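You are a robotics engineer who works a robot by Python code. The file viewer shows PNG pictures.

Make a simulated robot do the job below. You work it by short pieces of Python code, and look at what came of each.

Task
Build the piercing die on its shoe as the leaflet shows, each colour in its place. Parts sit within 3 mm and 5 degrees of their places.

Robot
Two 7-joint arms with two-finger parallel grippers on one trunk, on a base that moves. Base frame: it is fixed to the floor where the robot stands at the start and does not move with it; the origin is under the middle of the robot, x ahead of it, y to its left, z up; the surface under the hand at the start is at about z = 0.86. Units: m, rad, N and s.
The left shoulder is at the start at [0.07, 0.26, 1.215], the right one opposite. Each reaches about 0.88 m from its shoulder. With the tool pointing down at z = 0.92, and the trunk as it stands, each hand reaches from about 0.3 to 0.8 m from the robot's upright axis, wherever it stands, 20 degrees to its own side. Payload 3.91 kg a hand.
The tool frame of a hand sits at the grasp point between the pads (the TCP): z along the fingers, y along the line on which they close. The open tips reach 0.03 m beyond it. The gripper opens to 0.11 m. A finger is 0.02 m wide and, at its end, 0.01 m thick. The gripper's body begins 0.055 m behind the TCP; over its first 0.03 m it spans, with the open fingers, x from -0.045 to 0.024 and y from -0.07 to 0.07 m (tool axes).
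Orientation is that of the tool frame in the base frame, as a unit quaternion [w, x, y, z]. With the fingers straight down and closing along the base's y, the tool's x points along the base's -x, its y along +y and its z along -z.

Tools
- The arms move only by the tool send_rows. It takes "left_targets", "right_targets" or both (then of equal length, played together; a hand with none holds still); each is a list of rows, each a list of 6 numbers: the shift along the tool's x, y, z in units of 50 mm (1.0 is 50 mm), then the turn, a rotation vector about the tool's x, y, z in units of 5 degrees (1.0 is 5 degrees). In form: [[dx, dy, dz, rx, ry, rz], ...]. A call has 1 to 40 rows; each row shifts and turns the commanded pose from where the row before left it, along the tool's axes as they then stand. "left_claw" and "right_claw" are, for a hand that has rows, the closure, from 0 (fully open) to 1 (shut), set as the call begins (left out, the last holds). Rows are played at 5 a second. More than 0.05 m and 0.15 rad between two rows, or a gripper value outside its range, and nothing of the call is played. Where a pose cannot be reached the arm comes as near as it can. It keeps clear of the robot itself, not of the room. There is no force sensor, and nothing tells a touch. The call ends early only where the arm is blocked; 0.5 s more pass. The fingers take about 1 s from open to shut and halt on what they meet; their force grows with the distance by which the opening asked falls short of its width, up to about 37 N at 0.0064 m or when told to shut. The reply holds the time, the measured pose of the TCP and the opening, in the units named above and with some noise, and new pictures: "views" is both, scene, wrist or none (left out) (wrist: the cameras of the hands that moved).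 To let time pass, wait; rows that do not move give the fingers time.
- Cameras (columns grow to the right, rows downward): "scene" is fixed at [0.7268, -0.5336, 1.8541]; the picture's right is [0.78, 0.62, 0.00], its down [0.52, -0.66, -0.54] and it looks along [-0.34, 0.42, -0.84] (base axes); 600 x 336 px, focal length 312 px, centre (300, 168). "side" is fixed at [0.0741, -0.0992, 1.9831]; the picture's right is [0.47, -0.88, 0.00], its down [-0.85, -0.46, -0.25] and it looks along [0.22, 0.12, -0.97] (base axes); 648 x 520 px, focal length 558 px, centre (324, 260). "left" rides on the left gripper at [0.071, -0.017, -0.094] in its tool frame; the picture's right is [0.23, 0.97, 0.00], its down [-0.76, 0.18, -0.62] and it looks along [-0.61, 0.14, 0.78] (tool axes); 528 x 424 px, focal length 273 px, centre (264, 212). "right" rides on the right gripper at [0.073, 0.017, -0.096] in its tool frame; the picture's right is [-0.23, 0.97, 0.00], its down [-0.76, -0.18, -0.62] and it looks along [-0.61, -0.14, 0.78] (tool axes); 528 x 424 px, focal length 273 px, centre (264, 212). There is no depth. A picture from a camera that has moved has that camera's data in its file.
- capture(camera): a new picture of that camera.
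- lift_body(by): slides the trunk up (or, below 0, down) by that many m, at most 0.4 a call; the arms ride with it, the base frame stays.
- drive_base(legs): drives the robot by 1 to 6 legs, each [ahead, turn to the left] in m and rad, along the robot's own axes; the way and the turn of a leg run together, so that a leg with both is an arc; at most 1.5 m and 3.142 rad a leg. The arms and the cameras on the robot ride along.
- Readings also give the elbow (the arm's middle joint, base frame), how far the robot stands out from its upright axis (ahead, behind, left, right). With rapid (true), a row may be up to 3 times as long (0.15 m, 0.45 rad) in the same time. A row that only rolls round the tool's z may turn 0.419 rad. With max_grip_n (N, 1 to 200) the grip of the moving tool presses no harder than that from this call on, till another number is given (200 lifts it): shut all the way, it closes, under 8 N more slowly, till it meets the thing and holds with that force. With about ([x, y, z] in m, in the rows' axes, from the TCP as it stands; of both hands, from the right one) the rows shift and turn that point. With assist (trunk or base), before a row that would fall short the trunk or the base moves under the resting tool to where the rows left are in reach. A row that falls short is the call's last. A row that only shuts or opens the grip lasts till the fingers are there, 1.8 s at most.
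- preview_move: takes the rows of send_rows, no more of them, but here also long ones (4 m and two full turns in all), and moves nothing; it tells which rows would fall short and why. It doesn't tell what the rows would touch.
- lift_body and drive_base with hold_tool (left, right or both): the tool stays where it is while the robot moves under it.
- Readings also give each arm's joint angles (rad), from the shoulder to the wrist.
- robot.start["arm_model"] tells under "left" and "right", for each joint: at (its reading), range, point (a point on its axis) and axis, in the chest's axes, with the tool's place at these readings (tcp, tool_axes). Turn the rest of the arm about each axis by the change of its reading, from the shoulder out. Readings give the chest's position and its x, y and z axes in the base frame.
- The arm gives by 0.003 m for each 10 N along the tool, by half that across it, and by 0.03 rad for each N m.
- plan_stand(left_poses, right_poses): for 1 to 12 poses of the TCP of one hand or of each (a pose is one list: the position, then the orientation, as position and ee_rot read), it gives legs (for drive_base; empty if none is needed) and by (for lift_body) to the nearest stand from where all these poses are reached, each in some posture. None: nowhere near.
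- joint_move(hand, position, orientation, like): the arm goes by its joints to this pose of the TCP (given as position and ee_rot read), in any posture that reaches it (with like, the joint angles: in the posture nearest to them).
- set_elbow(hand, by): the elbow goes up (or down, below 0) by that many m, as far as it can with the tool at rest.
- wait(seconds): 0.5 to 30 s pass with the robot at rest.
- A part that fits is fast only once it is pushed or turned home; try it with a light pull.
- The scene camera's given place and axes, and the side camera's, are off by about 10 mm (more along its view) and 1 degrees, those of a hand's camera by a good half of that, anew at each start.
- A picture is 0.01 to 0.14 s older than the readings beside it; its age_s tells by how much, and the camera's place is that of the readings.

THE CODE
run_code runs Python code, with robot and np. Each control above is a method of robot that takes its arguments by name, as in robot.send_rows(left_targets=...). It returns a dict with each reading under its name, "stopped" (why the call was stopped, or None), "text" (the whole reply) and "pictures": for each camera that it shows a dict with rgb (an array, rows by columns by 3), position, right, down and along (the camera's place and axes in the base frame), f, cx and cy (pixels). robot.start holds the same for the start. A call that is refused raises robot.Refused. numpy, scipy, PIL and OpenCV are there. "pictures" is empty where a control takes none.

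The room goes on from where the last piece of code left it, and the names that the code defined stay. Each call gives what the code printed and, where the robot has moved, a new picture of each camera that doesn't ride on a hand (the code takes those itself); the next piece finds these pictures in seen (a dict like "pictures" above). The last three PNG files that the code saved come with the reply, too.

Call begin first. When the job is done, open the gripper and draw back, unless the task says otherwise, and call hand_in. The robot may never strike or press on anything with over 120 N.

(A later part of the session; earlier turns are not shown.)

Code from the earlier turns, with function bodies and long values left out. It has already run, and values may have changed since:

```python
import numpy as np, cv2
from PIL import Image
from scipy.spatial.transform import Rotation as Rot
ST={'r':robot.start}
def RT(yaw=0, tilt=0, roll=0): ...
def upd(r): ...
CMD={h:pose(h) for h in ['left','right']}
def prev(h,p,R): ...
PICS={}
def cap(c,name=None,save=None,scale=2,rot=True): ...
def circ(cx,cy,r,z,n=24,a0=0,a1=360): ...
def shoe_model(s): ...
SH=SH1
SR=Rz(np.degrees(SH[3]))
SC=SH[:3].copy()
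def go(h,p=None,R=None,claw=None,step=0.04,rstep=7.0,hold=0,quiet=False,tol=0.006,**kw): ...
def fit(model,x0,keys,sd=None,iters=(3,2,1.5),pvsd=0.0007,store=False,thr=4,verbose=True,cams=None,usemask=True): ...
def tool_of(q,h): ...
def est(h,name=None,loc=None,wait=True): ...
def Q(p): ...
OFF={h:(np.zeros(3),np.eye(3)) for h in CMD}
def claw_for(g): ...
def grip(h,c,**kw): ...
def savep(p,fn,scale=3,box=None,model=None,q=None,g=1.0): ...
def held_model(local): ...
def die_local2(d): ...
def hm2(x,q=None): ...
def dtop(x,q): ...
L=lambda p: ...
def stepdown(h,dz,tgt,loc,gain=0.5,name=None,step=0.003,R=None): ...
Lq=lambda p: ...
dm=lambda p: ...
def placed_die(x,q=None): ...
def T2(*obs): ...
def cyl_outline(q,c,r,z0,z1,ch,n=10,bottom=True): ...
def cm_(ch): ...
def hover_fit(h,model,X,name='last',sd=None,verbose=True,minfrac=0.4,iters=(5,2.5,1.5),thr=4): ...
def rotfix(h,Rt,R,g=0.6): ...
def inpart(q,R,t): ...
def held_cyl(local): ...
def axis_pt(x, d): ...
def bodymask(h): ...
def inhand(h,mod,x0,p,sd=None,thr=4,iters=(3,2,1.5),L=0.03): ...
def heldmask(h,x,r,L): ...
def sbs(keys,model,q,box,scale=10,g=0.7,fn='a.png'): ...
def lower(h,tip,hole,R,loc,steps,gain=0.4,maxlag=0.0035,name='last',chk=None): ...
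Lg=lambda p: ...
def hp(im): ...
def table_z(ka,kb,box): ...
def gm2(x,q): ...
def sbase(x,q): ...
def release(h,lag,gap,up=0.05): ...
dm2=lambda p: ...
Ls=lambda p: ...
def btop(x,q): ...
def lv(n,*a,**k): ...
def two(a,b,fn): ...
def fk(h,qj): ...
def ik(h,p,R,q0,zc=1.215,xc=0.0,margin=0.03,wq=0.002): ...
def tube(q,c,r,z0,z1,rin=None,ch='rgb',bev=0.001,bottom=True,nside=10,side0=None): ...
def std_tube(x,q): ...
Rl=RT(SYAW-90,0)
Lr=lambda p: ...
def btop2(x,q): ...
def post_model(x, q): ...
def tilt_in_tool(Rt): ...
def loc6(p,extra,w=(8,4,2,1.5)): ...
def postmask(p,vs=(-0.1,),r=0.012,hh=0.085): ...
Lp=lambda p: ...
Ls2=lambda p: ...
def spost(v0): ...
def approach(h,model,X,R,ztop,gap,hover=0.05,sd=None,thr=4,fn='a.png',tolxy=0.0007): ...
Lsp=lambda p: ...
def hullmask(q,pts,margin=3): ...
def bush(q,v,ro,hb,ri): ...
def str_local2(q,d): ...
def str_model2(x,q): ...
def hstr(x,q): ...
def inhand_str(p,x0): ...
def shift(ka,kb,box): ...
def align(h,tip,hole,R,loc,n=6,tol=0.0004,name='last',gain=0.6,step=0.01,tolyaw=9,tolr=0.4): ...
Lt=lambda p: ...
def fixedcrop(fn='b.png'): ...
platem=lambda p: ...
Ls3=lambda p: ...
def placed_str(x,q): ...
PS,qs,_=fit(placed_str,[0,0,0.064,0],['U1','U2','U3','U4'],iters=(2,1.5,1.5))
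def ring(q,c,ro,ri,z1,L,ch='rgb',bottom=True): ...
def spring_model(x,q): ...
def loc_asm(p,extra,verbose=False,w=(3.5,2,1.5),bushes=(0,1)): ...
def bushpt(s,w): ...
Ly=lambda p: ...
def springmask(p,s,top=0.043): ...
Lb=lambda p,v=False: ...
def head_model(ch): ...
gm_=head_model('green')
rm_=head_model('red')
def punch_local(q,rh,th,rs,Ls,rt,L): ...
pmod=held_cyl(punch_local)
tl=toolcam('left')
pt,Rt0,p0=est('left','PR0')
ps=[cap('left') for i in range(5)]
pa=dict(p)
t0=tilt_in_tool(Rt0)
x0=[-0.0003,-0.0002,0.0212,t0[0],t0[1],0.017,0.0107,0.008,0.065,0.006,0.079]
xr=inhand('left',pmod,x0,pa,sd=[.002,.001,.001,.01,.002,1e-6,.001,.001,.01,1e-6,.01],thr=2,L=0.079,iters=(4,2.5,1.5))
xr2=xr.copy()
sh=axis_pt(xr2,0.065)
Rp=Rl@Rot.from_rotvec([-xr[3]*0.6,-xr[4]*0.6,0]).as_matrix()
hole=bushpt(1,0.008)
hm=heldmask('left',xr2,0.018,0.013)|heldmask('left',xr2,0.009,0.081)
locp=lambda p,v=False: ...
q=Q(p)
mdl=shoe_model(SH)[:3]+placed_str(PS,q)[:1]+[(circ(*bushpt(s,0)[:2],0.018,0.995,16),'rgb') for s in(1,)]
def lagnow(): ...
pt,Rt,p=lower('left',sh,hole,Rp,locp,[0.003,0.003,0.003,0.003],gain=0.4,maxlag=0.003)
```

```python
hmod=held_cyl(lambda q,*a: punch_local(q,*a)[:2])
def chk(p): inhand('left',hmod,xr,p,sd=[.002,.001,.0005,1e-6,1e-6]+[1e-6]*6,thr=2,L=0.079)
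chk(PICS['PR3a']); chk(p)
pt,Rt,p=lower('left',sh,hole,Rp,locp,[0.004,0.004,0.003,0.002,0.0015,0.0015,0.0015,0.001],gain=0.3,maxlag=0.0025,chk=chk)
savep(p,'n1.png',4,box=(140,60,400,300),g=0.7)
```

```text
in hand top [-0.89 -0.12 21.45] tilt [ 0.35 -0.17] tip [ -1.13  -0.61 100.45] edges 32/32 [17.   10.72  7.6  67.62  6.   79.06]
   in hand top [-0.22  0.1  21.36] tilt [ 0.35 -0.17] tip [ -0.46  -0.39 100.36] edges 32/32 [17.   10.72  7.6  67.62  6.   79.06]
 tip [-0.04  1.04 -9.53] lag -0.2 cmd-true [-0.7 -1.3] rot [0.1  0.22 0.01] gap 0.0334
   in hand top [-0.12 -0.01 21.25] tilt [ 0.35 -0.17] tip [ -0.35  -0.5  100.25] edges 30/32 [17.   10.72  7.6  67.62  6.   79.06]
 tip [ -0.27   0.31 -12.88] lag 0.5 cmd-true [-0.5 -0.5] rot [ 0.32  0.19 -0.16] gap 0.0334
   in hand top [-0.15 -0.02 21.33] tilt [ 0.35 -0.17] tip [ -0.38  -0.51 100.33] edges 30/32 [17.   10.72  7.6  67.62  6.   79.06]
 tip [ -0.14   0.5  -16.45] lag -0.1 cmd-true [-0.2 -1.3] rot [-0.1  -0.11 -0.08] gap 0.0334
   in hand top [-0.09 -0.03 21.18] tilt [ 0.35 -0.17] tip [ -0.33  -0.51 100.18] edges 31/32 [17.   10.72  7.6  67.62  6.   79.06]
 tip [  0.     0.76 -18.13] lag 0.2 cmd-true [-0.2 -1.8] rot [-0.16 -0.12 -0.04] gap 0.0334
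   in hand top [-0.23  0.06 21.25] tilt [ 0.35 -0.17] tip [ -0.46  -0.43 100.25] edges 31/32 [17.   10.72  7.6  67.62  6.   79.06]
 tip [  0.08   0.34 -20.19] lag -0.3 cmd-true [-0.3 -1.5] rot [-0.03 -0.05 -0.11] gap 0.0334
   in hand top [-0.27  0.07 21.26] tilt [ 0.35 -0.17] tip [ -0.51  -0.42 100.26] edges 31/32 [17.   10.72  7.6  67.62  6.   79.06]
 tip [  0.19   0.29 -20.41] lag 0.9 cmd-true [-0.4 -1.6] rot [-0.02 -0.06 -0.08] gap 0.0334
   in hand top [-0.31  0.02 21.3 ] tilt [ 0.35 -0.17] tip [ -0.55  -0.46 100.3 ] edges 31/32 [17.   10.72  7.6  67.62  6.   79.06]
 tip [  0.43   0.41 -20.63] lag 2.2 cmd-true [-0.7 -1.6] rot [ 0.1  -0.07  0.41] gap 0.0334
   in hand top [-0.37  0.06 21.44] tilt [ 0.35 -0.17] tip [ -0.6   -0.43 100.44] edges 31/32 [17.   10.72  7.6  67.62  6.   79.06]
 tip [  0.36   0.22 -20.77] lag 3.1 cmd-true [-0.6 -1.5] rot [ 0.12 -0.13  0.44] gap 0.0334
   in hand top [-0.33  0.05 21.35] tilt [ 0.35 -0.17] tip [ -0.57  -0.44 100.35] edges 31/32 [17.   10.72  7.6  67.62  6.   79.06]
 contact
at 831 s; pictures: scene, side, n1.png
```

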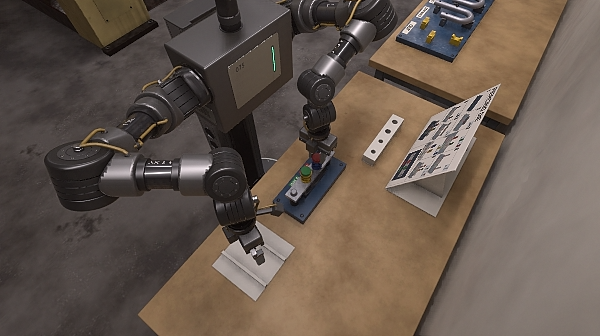

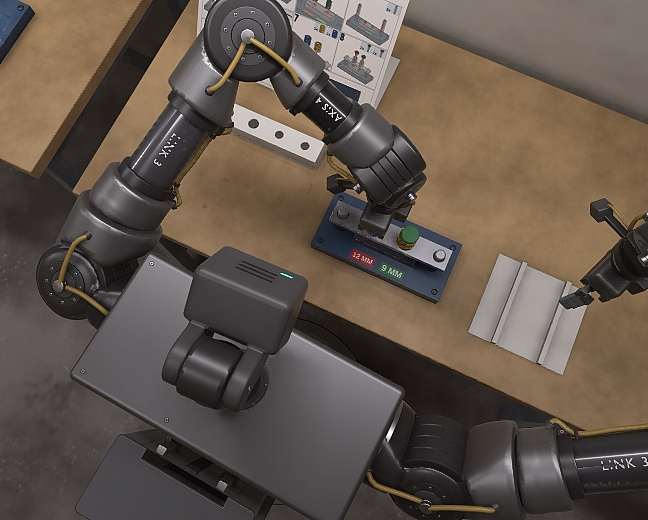

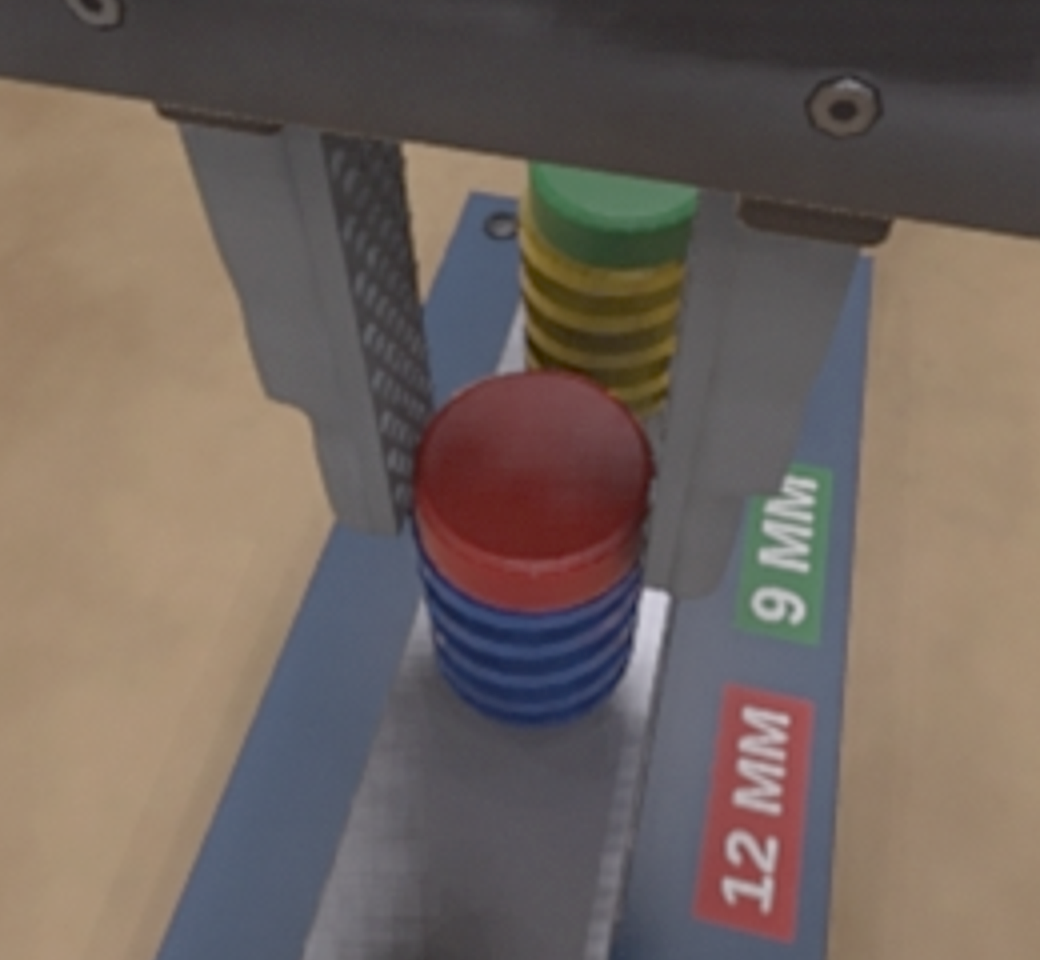

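```python
release('left',0.0025,0.056,up=0.055)
grip('left',0.0)
pt,Rt,p=est('left','F1'); savep(p,'n1.png',3,box=(100,0,440,300),g=0.7)
go('left',[0.41,0.03,1.08],Rl,step=0.02,tol=0.008)
pt,Rt,p=est('left','F2')
# preview side views
for P_,R_ in [([0.33,0.0,1.06],RT(-30,10)),([0.30,-0.03,1.03],RT(-20,15)),([0.36,0.05,1.06],RT(-45,10))]:
    prev('left',P_,R_)
print({k:(PICS[k]['cam'],np.round(PICS[k].get('tp',[0]),3)) for k in list(PICS)[-45:]})
```

```text
gap 0.0562
left pos [ 0.4054 -0.0386  1.0825] err mm [0.3 1.5 1.4] rot err deg [ 0.02 -0.27 -0.28] gap 0.0562 t 834.5
gap 0.1098
left pos [0.4084 0.0338 1.0802] err mm [-1.6  3.8  0.2] rot err deg [-0.24 -0.09 -0.12] gap 0.1098 t 838.3
left hand would fall short: row 7, 8, 9 (row 7: joint 5, 7 at its end (1 is at the shoulder); short by 0.007 m and 0.07 rad; another posture of the arm reaches the last pose; with assist the robot looks for a place from which the rows are in reach)
left hand would fall short: row 6, 7, 8, 9, 10 (row 6: joint 7 at its end (1 is at the shoulder); short by 0.005 m and 0.052 rad; another posture of the arm reaches the last pose; with assist the robot looks for a place from which the rows are in reach)
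every row is in reach
{'Q2': ('left', array([ 0.411, -0.109,  1.058])), 'Q3': ('left', array([ 0.416, -0.073,  1.08 ])), 'Q4': ('left', array([ 0.406, -0.042,  1.078])), 'Q5': ('left', array([0.397, 0.089, 1.059])), 'Q6': ('left', array([0.386, 0.127, 1.058])), 'Q7': ('left', array([0.393, 0.165, 1.031])), 'S1': ('left', array([0.392, 0.155, 0.915])), 'S2': ('left', array([0.392, 0.155, 0.915])), 'S3': ('left', array([0.393, 0.157, 1.075])), 'S4': ('left', array([0.501, 0.518, 0.999])), 'S5': ('left', array([0.501, 0.518, 0.919])), 'S6': ('left', array([0.4  , 0.027, 1.068])), 'T1': ('right', array([ 0.469, -0.386,  1.002])), 'T2': ('right', array([ 0.469, -0.39 ,  0.898])), 'T3': ('right', array([ 0.469, -0.39 ,  0.898])), 'T4': ('right', array([ 0.468, -0.388,  0.928])), 'T5': ('right', array([ 0.469, -0.388,  1.049])), 'T6': ('right', array([ 0.403, -0.072,  1.052])), 'U1': ('right', array([ 0.403, -0.061,  1.073])), 'U2': ('right', array([ 0.415, -0.071,  1.082])), 'U3': ('right', array([ 0.404, -0.082,  1.072])), 'U4': ('right', array([ 0.385, -0.074,  1.082])), 'Y1': ('right', array([ 0.667, -0.203,  0.991])), 'Y2': ('right', array([ 0.667, -0.203,  0.962])), 'Y3': ('right', array([ 0.668, -0.204,  0.905])), 'Y4': ('right', array([ 0.667, -0.204,  1.034])), 'Y5': ('right', array([ 0.407, -0.102,  1.038])), 'B1': ('right', array([ 0.718, -0.174,  0.991])), 'B2': ('right', array([ 0.779, -0.174,  0.906])), 'B3': ('right', array([ 0.64 , -0.182,  1.06 ])), 'B4': ('right', array([ 0.404, -0.038,  1.028])), 'N1': ('left', array([0.516, 0.214, 1.029])), 'N2': ('left', array([0.492, 0.206, 1.02 ])), 'N3': ('left', array([0.467, 0.206, 1.009])), 'N4': ('left', array([0.5  , 0.222, 1.034])), 'N5': ('left', array([0.515, 0.261, 1.02 ])), 'PG0': ('left', array([0.512, 0.236,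 0.961])), 'PG1': ('left', array([0.513, 0.236, 0.973])), 'PG2': ('left', array([0.512, 0.236, 1.022])), 'PG3': ('left', array([0.429, 0.221, 1.119])), 'PG3a': ('left', array([0.429, 0.221, 1.119])), 'PGdone': ('left', array([ 0.409, -0.104,  1.076])), 'PR0': ('left', array([0.516, 0.175, 0.962])), 'PR3': ('left', array([0.421, 0.222, 1.117])), 'PR3a': ('left', array([0.421, 0.222, 1.117]))}
at 839 s; pictures: scene, side, n1.png
```

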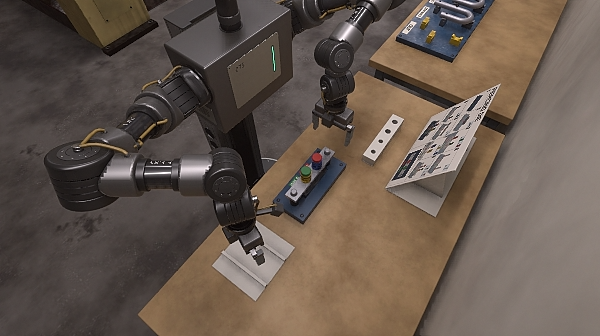

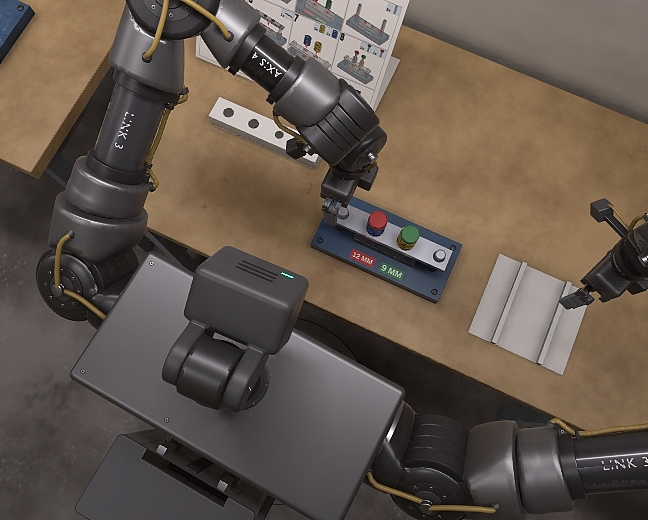

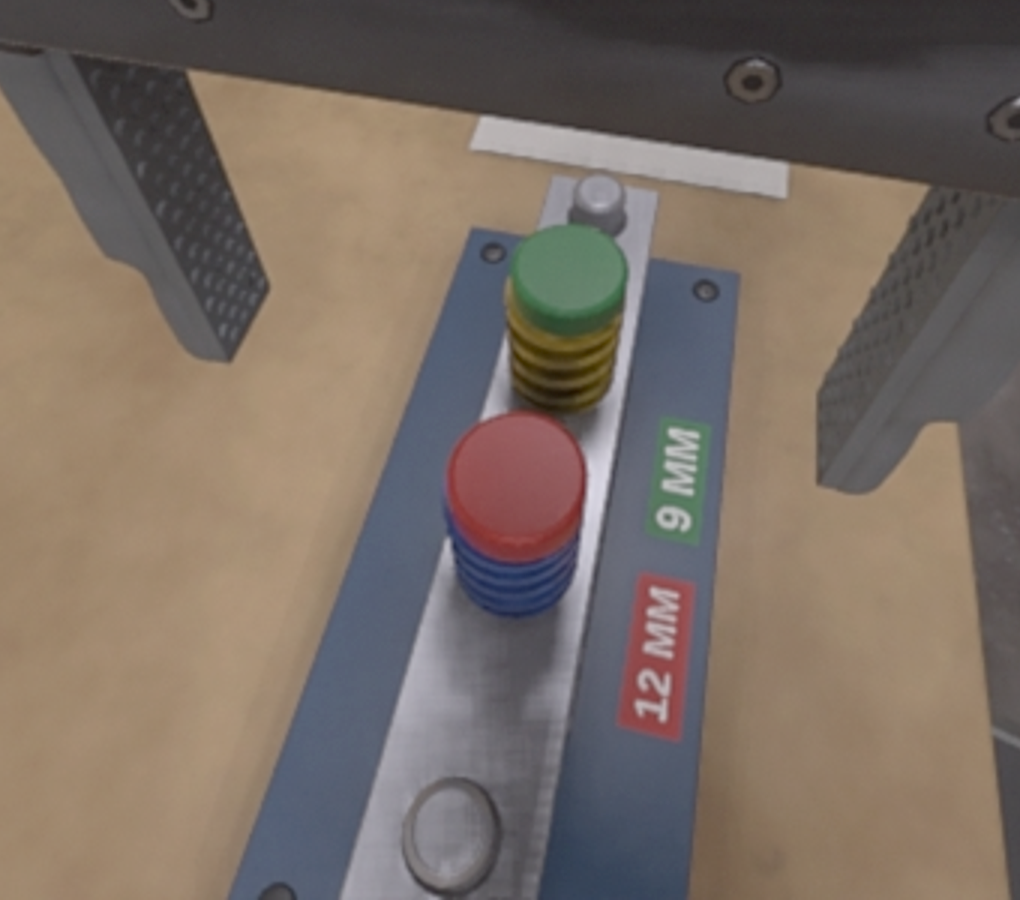

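```python
go('left',[0.36,0.05,1.07],RT(-45,10),step=0.02,tol=0.01)
pt,Rt,p=est('left','F3'); savep(p,'n1.png',3,box=(60,0,440,300),g=0.7)
go('left',[0.40,0.10,1.04],RT(-75,10),step=0.02,tol=0.01)
pt,Rt,p=est('left','F4'); savep(p,'n2.png',3,box=(60,0,440,300),g=0.7)
for k in ['F1','F2','F3','F4']:
    p=PICS[k]
    if 'fused' in p and 'pv' not in p: p['pv']=p['fused'].copy()
    d=loc_asm(p,springmask(p,1,0.056)|springmask(p,-1,0.056),verbose=True,bushes=()); p['pv'][:3]+=d
for s,m in((1,rm_),(-1,gm_)):
    c=bushpt(s,0.054)
    x,cs,ME=fit(m,[*c,0.0163,0.012],['F1','F2','F3','F4'],sd=[.003,.003,.003,1e-6,1e-6],iters=(3,2,1.5))
    print(s,'head top in shoe frame mm',np.round(SR.T@(x[:3]-SC)*1000,2))
```

```text
left pos [0.361  0.0501 1.0693] err mm [ 1.   0.1 -0.7] rot err deg [-0.08 -0.03 -0.1 ] gap 0.1098 t 840.9
left pos [0.3989 0.1007 1.0382] err mm [-1.1  0.7 -1.8] rot err deg [-0.26 -0.39 -0.37] gap 0.1098 t 843.0
  loc d [-0.56 -1.25 -0.45] sd [0.05 0.16 0.25] n [73, 30, 30, 50] mad 0.27
  loc d [-0.64 -1.    0.24] sd [0.06 0.11 0.26] n [88, 30, 30, 36] mad 0.23
  loc d [ 0.35  0.07 -0.01] sd [0.12 0.13 0.29] n [42, 30, 11, 38] mad 0.37
  loc d [-0.03 -1.07  0.3 ] sd [0.08 0.2  0.26] n [64, 22, 30, 39] mad 0.32
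fit [ 405.29  -38.72 1006.93   16.3    12.  ] sd [0.18 0.25 0.37 0.   0.  ] mad 0.35 n 100
1 head top in shoe frame mm [ -0.49  32.56 117.92]
fit [ 408.84 -102.52 1007.94   16.3    12.  ] sd [0.32 0.73 0.83 0.   0.  ] mad 0.43 n 35
-1 head top in shoe frame mm [ -0.41 -31.34 118.92]
at 843 s; pictures: scene, side, n1.png, n2.png
```

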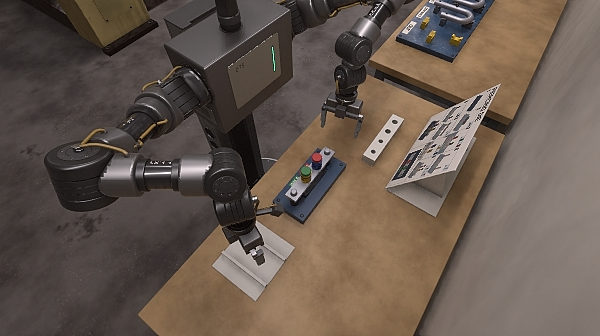

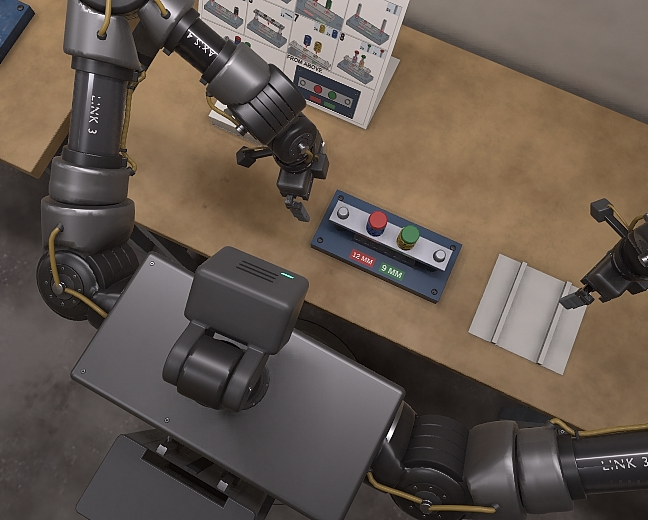

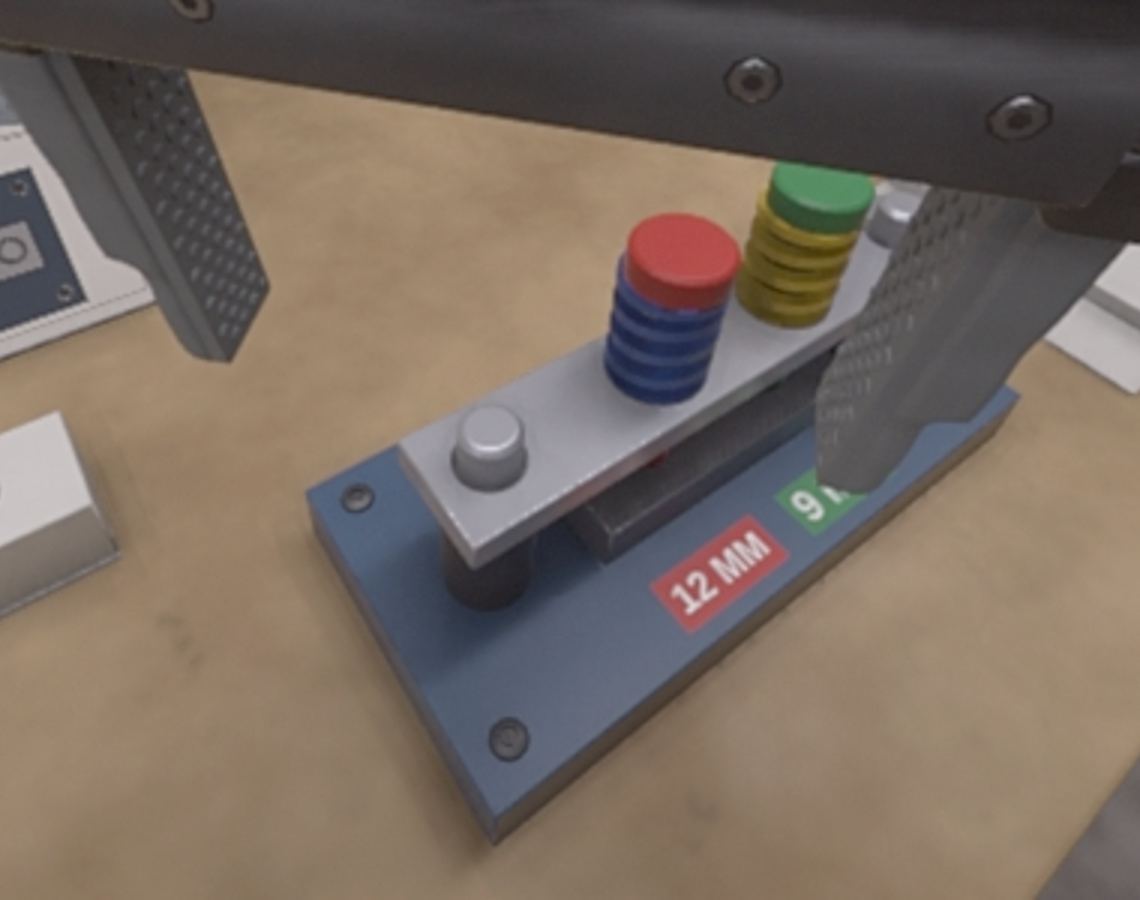

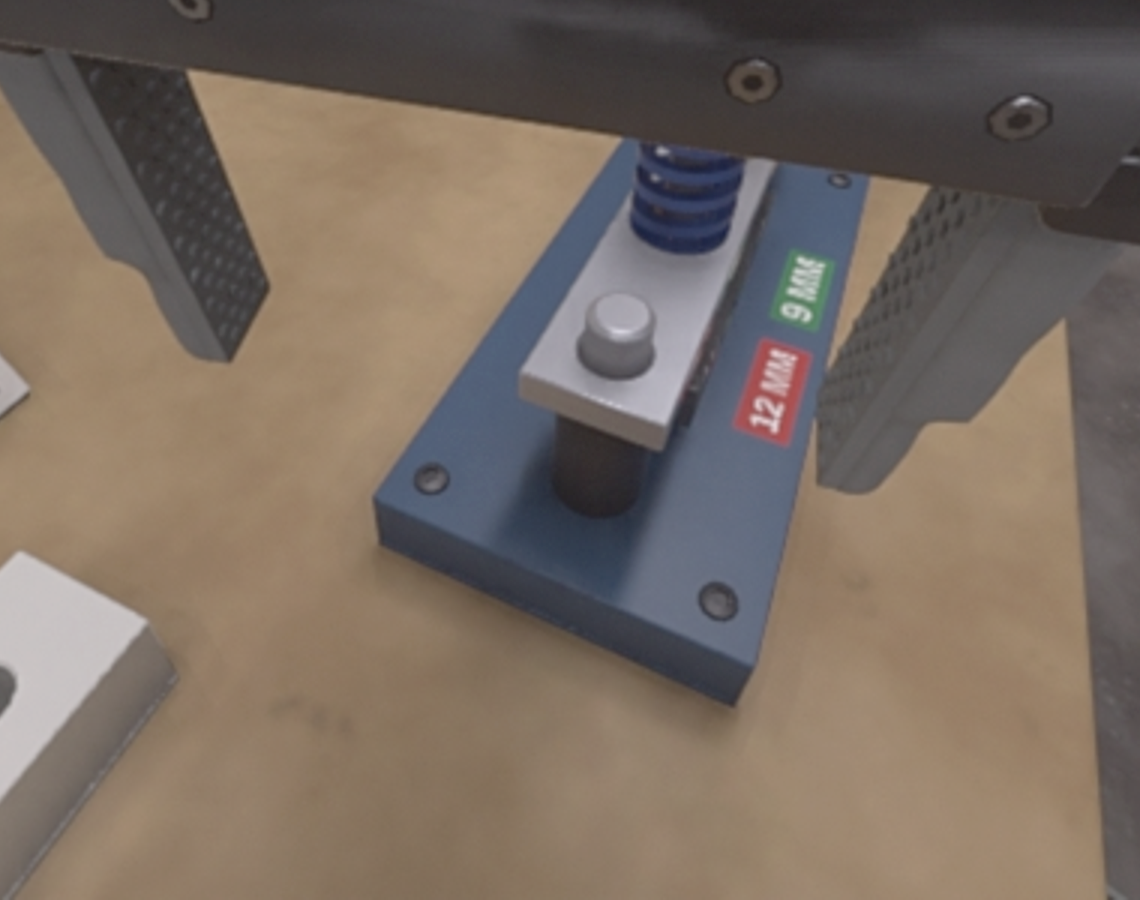

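```python
go('left',[0.40,0.14,1.12],RT(-75,10),step=0.02,tol=0.01)
go('left',[0.40,0.36,1.13],RT(-60,0),step=0.03,tol=0.01)
grip('right',0.0)
upd(robot.wait(seconds=2))
s0=robot.start['pictures']; ps=cap('side'); pc=cap('scene')
a=np.hstack([s0['side']['rgb'][0:400,150:648],ps['rgb'][0:400,150:648]]); Image.fromarray(a).resize((1992,800),Image.BICUBIC).save('n1.png')
b=np.hstack([s0['scene']['rgb'][:,130:560],pc['rgb'][:,130:560]]); Image.fromarray(b).resize((1720,672),Image.BICUBIC).save('n2.png')
print(ST['r']['text']); print(list(PICS)[:40])
```

```text
left pos [0.4    0.1404 1.1181] err mm [ 0.   0.4 -1.9] rot err deg [-0.26 -0.37 -0.21] gap 0.1098 t 845.0
left pos [0.4009 0.3606 1.129 ] err mm [ 0.9  0.6 -1. ] rot err deg [-0.14  0.21 -0.1 ] gap 0.1098 t 847.0
gap 0.1098
time: 850.3
left_position: [0.4011, 0.3602, 1.129]
left_ee_rot: [-0.001, 0.501, 0.866, -0.001]
left_finger_gap: 0.1098
left_joint angles: [2.532, 0.895, -2.295, 2.253, -1.29, 0.482, 1.744]
left_elbow: [0.2354, 0.5391, 1.4287]
right_position: [0.4568, -0.3987, 1.0994]
right_ee_rot: [0.001, 0.818, 0.575, -0.001]
right_finger_gap: 0.1098
right_joint angles: [2.332, 0.892, -2.238, 1.986, -1.354, 0.394, -1.827]
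right_elbow: [0.264, -0.5417, 1.3946]
trunk travel left (down, up): [-0.742, 0.198]
robot x, y, heading: [-0.0009, -0.0009, -0.01]
stands out: [0.53, 0.284, 0.62, 0.621]
chest position: [0.0002, 0.0001, 1.2321]
chest axes: [[1.0, -0.0091, -0.0001], [0.0091, 1.0, 0.0], [0.0001, 0.0, 1.0]]
['leaf1', 'leaf2', 'leaf3', 'leaf4', 'R0', 'R1', 'R2', 'R3', 'R4', 'R5', 'R6', 'R7', 'R8', 'R9', 'R10', 'R11', 'R12', 'R13', 'R14', 'R15', 'R16', 'D1', 'D2', 'D3', 'D4', 'D5', 'D6', 'D7', 'D8', 'D9', 'D10', 'E1', 'E2', 'E3', 'E4', 'G1', 'G2', 'G3', 'G4', 'G5']
at 850 s; pictures: scene, side, n1.png, n2.png
```

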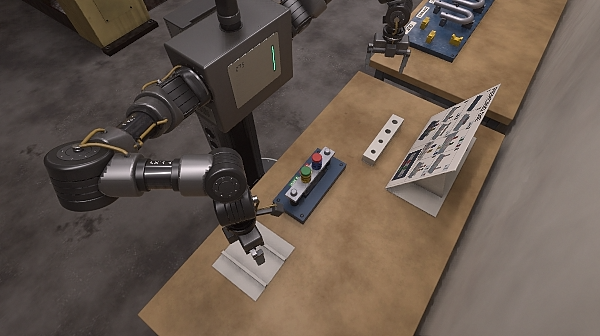

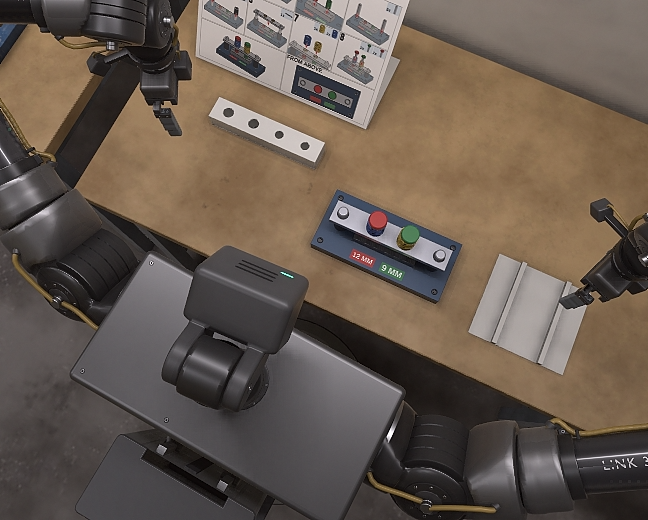

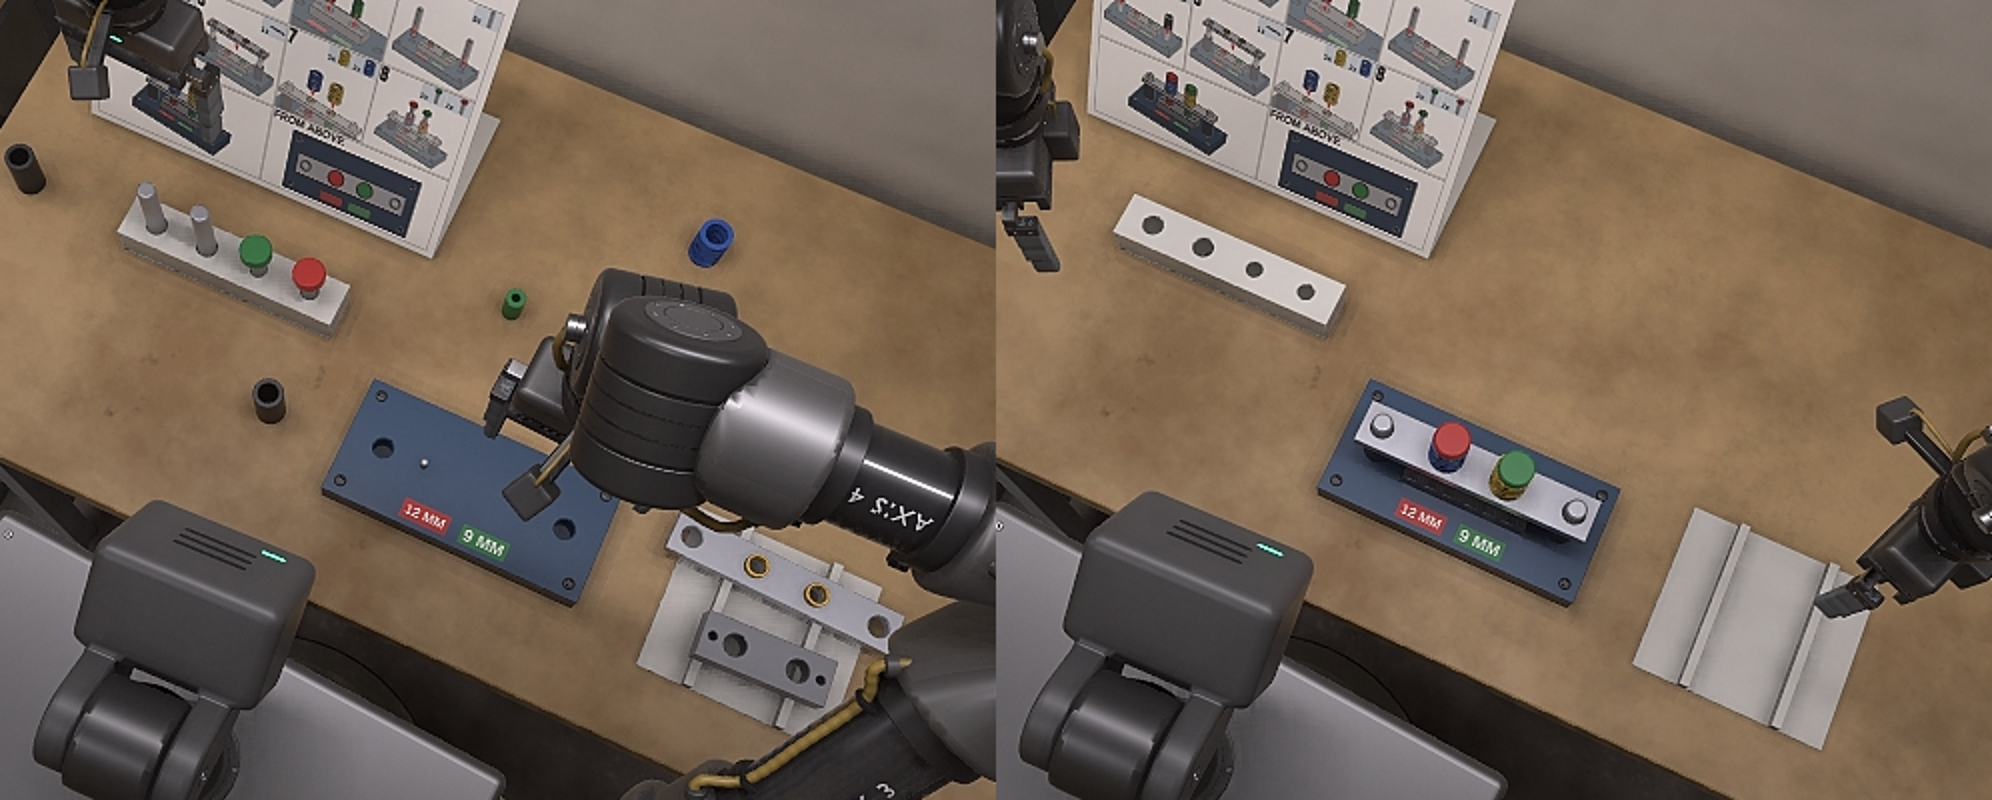

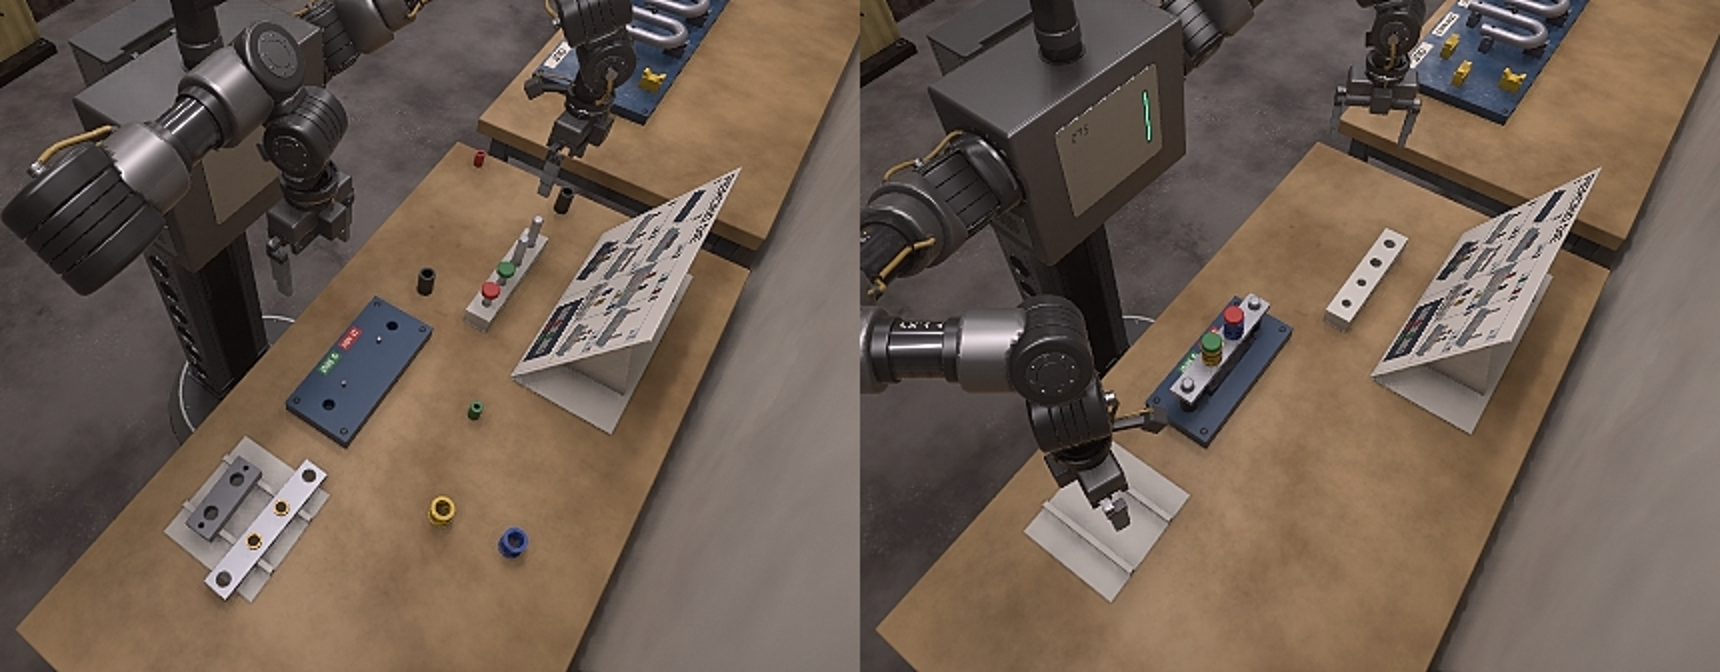

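```python
for i,k in enumerate(['leaf2','leaf3','leaf4']):
    savep(PICS[k],'n%d.png'%(i+1),3,g=0.8)
```

```text
at 850 s; pictures: n1.png, n2.png, n3.png
```

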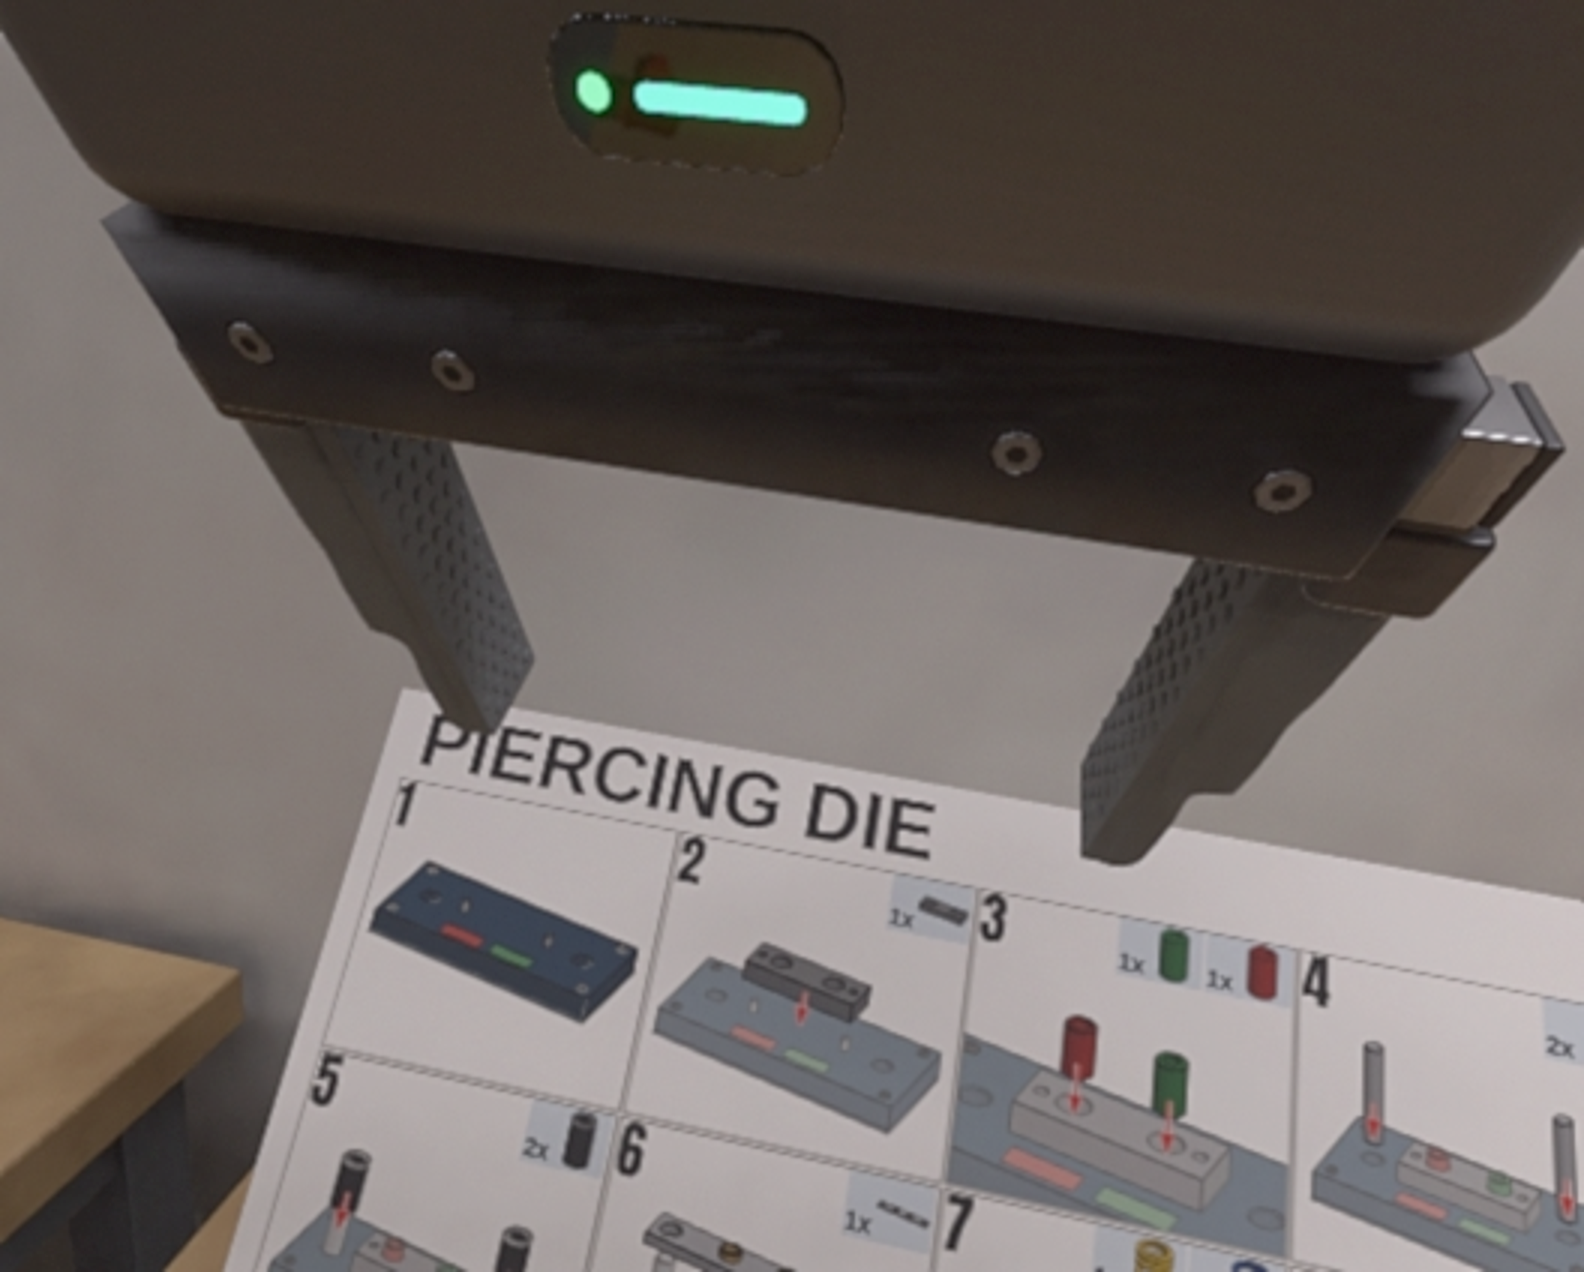

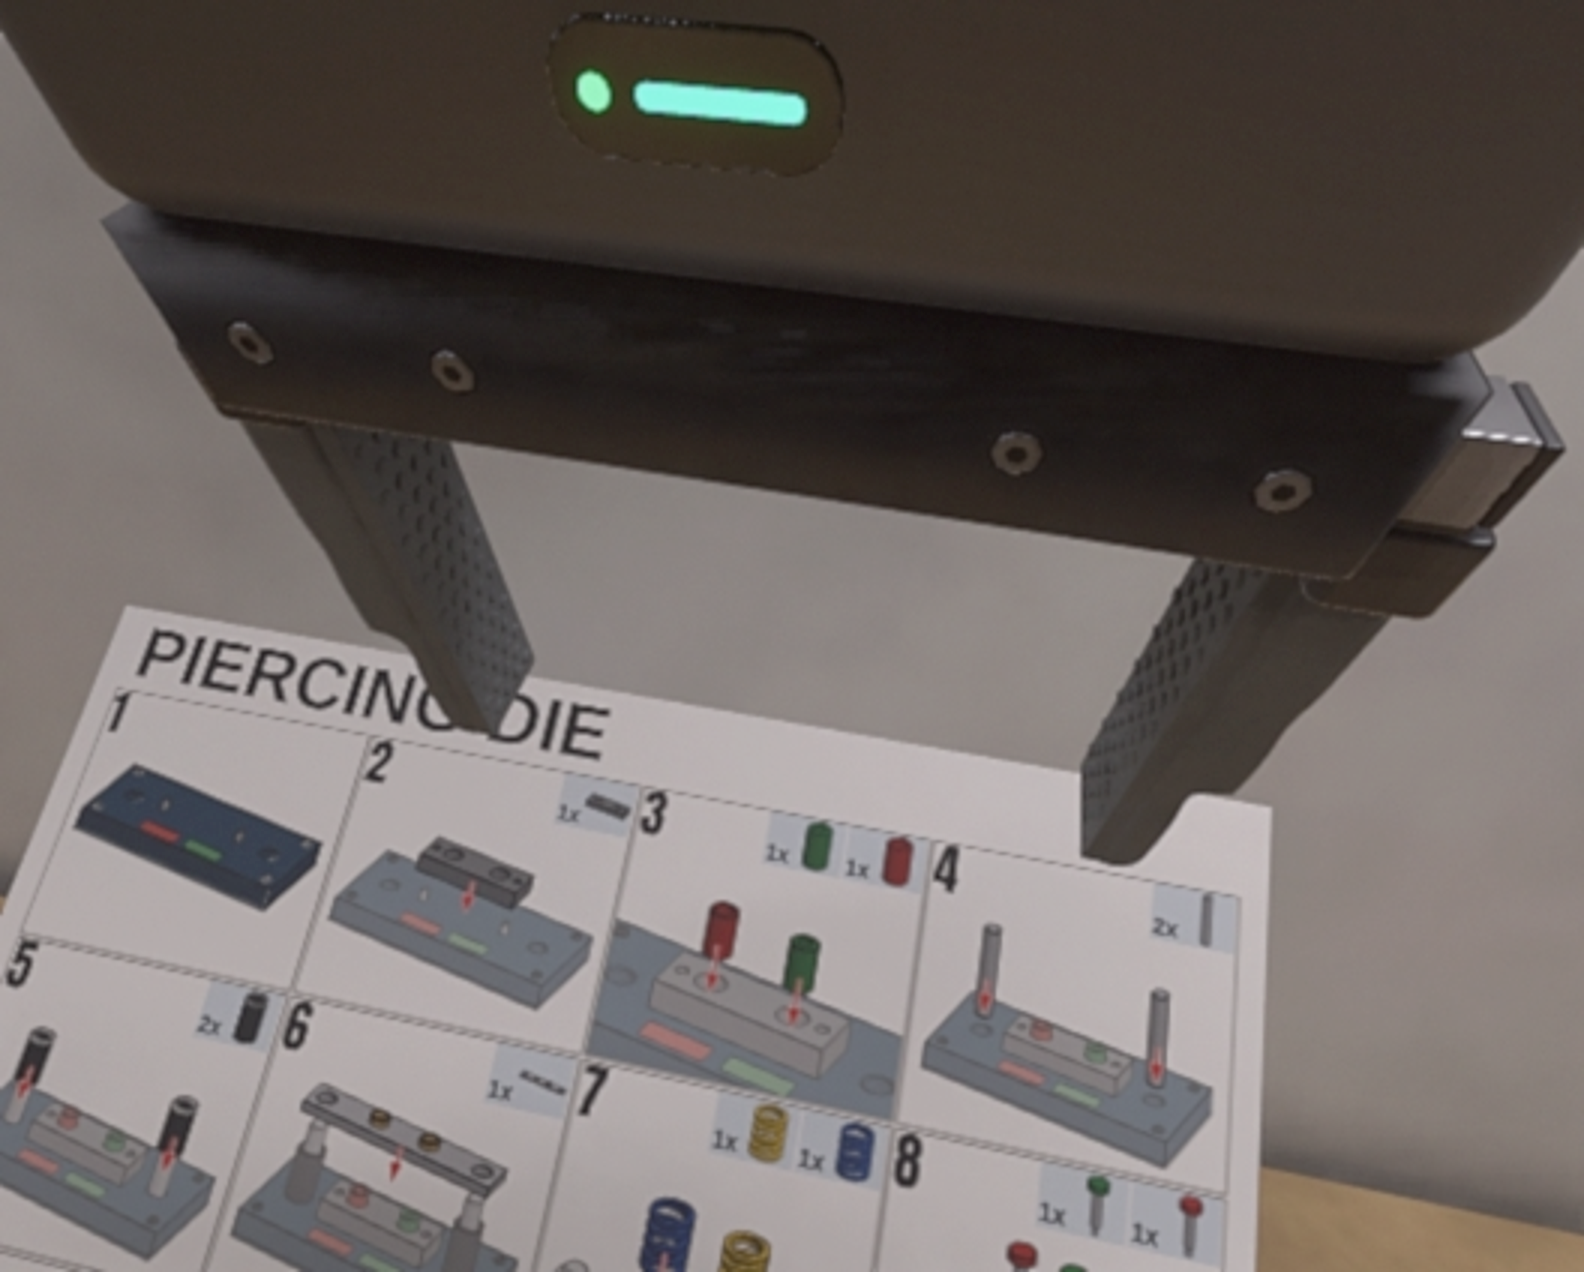

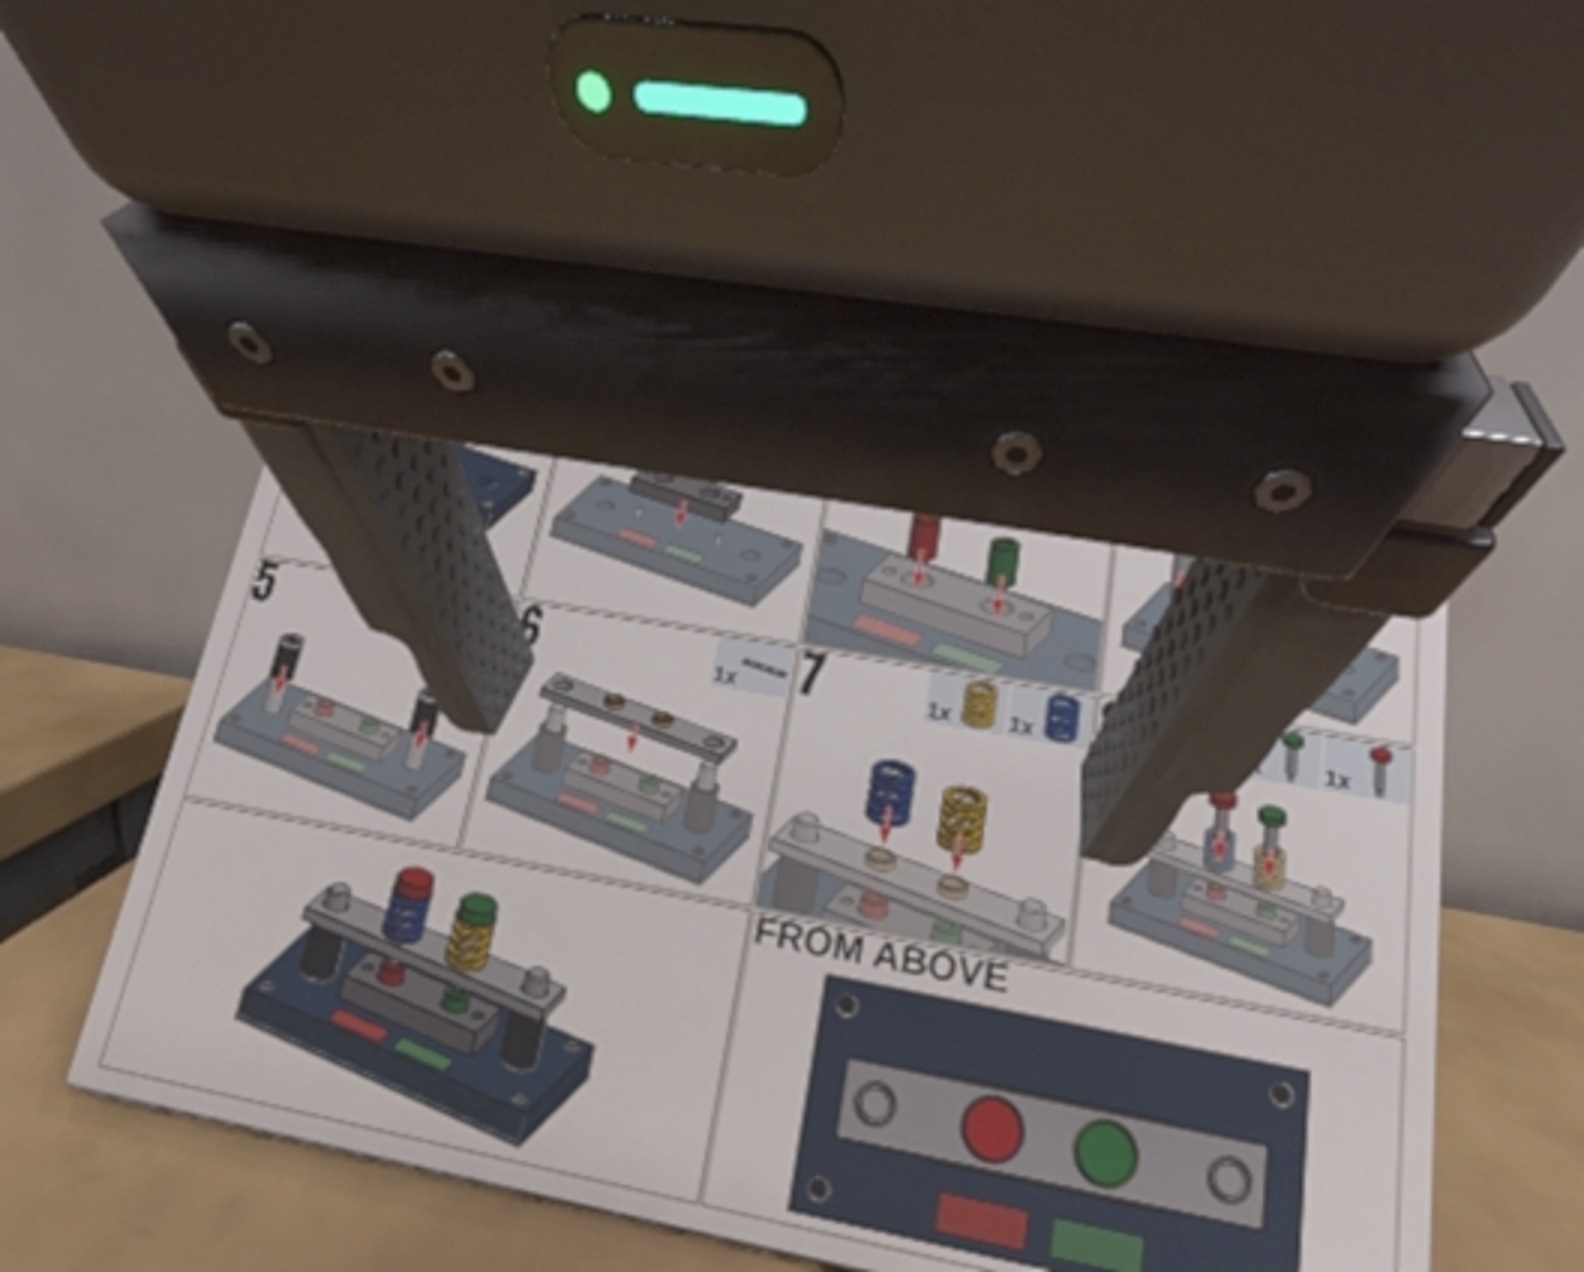

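Request:
hand_in()

```text
Handed in.
```

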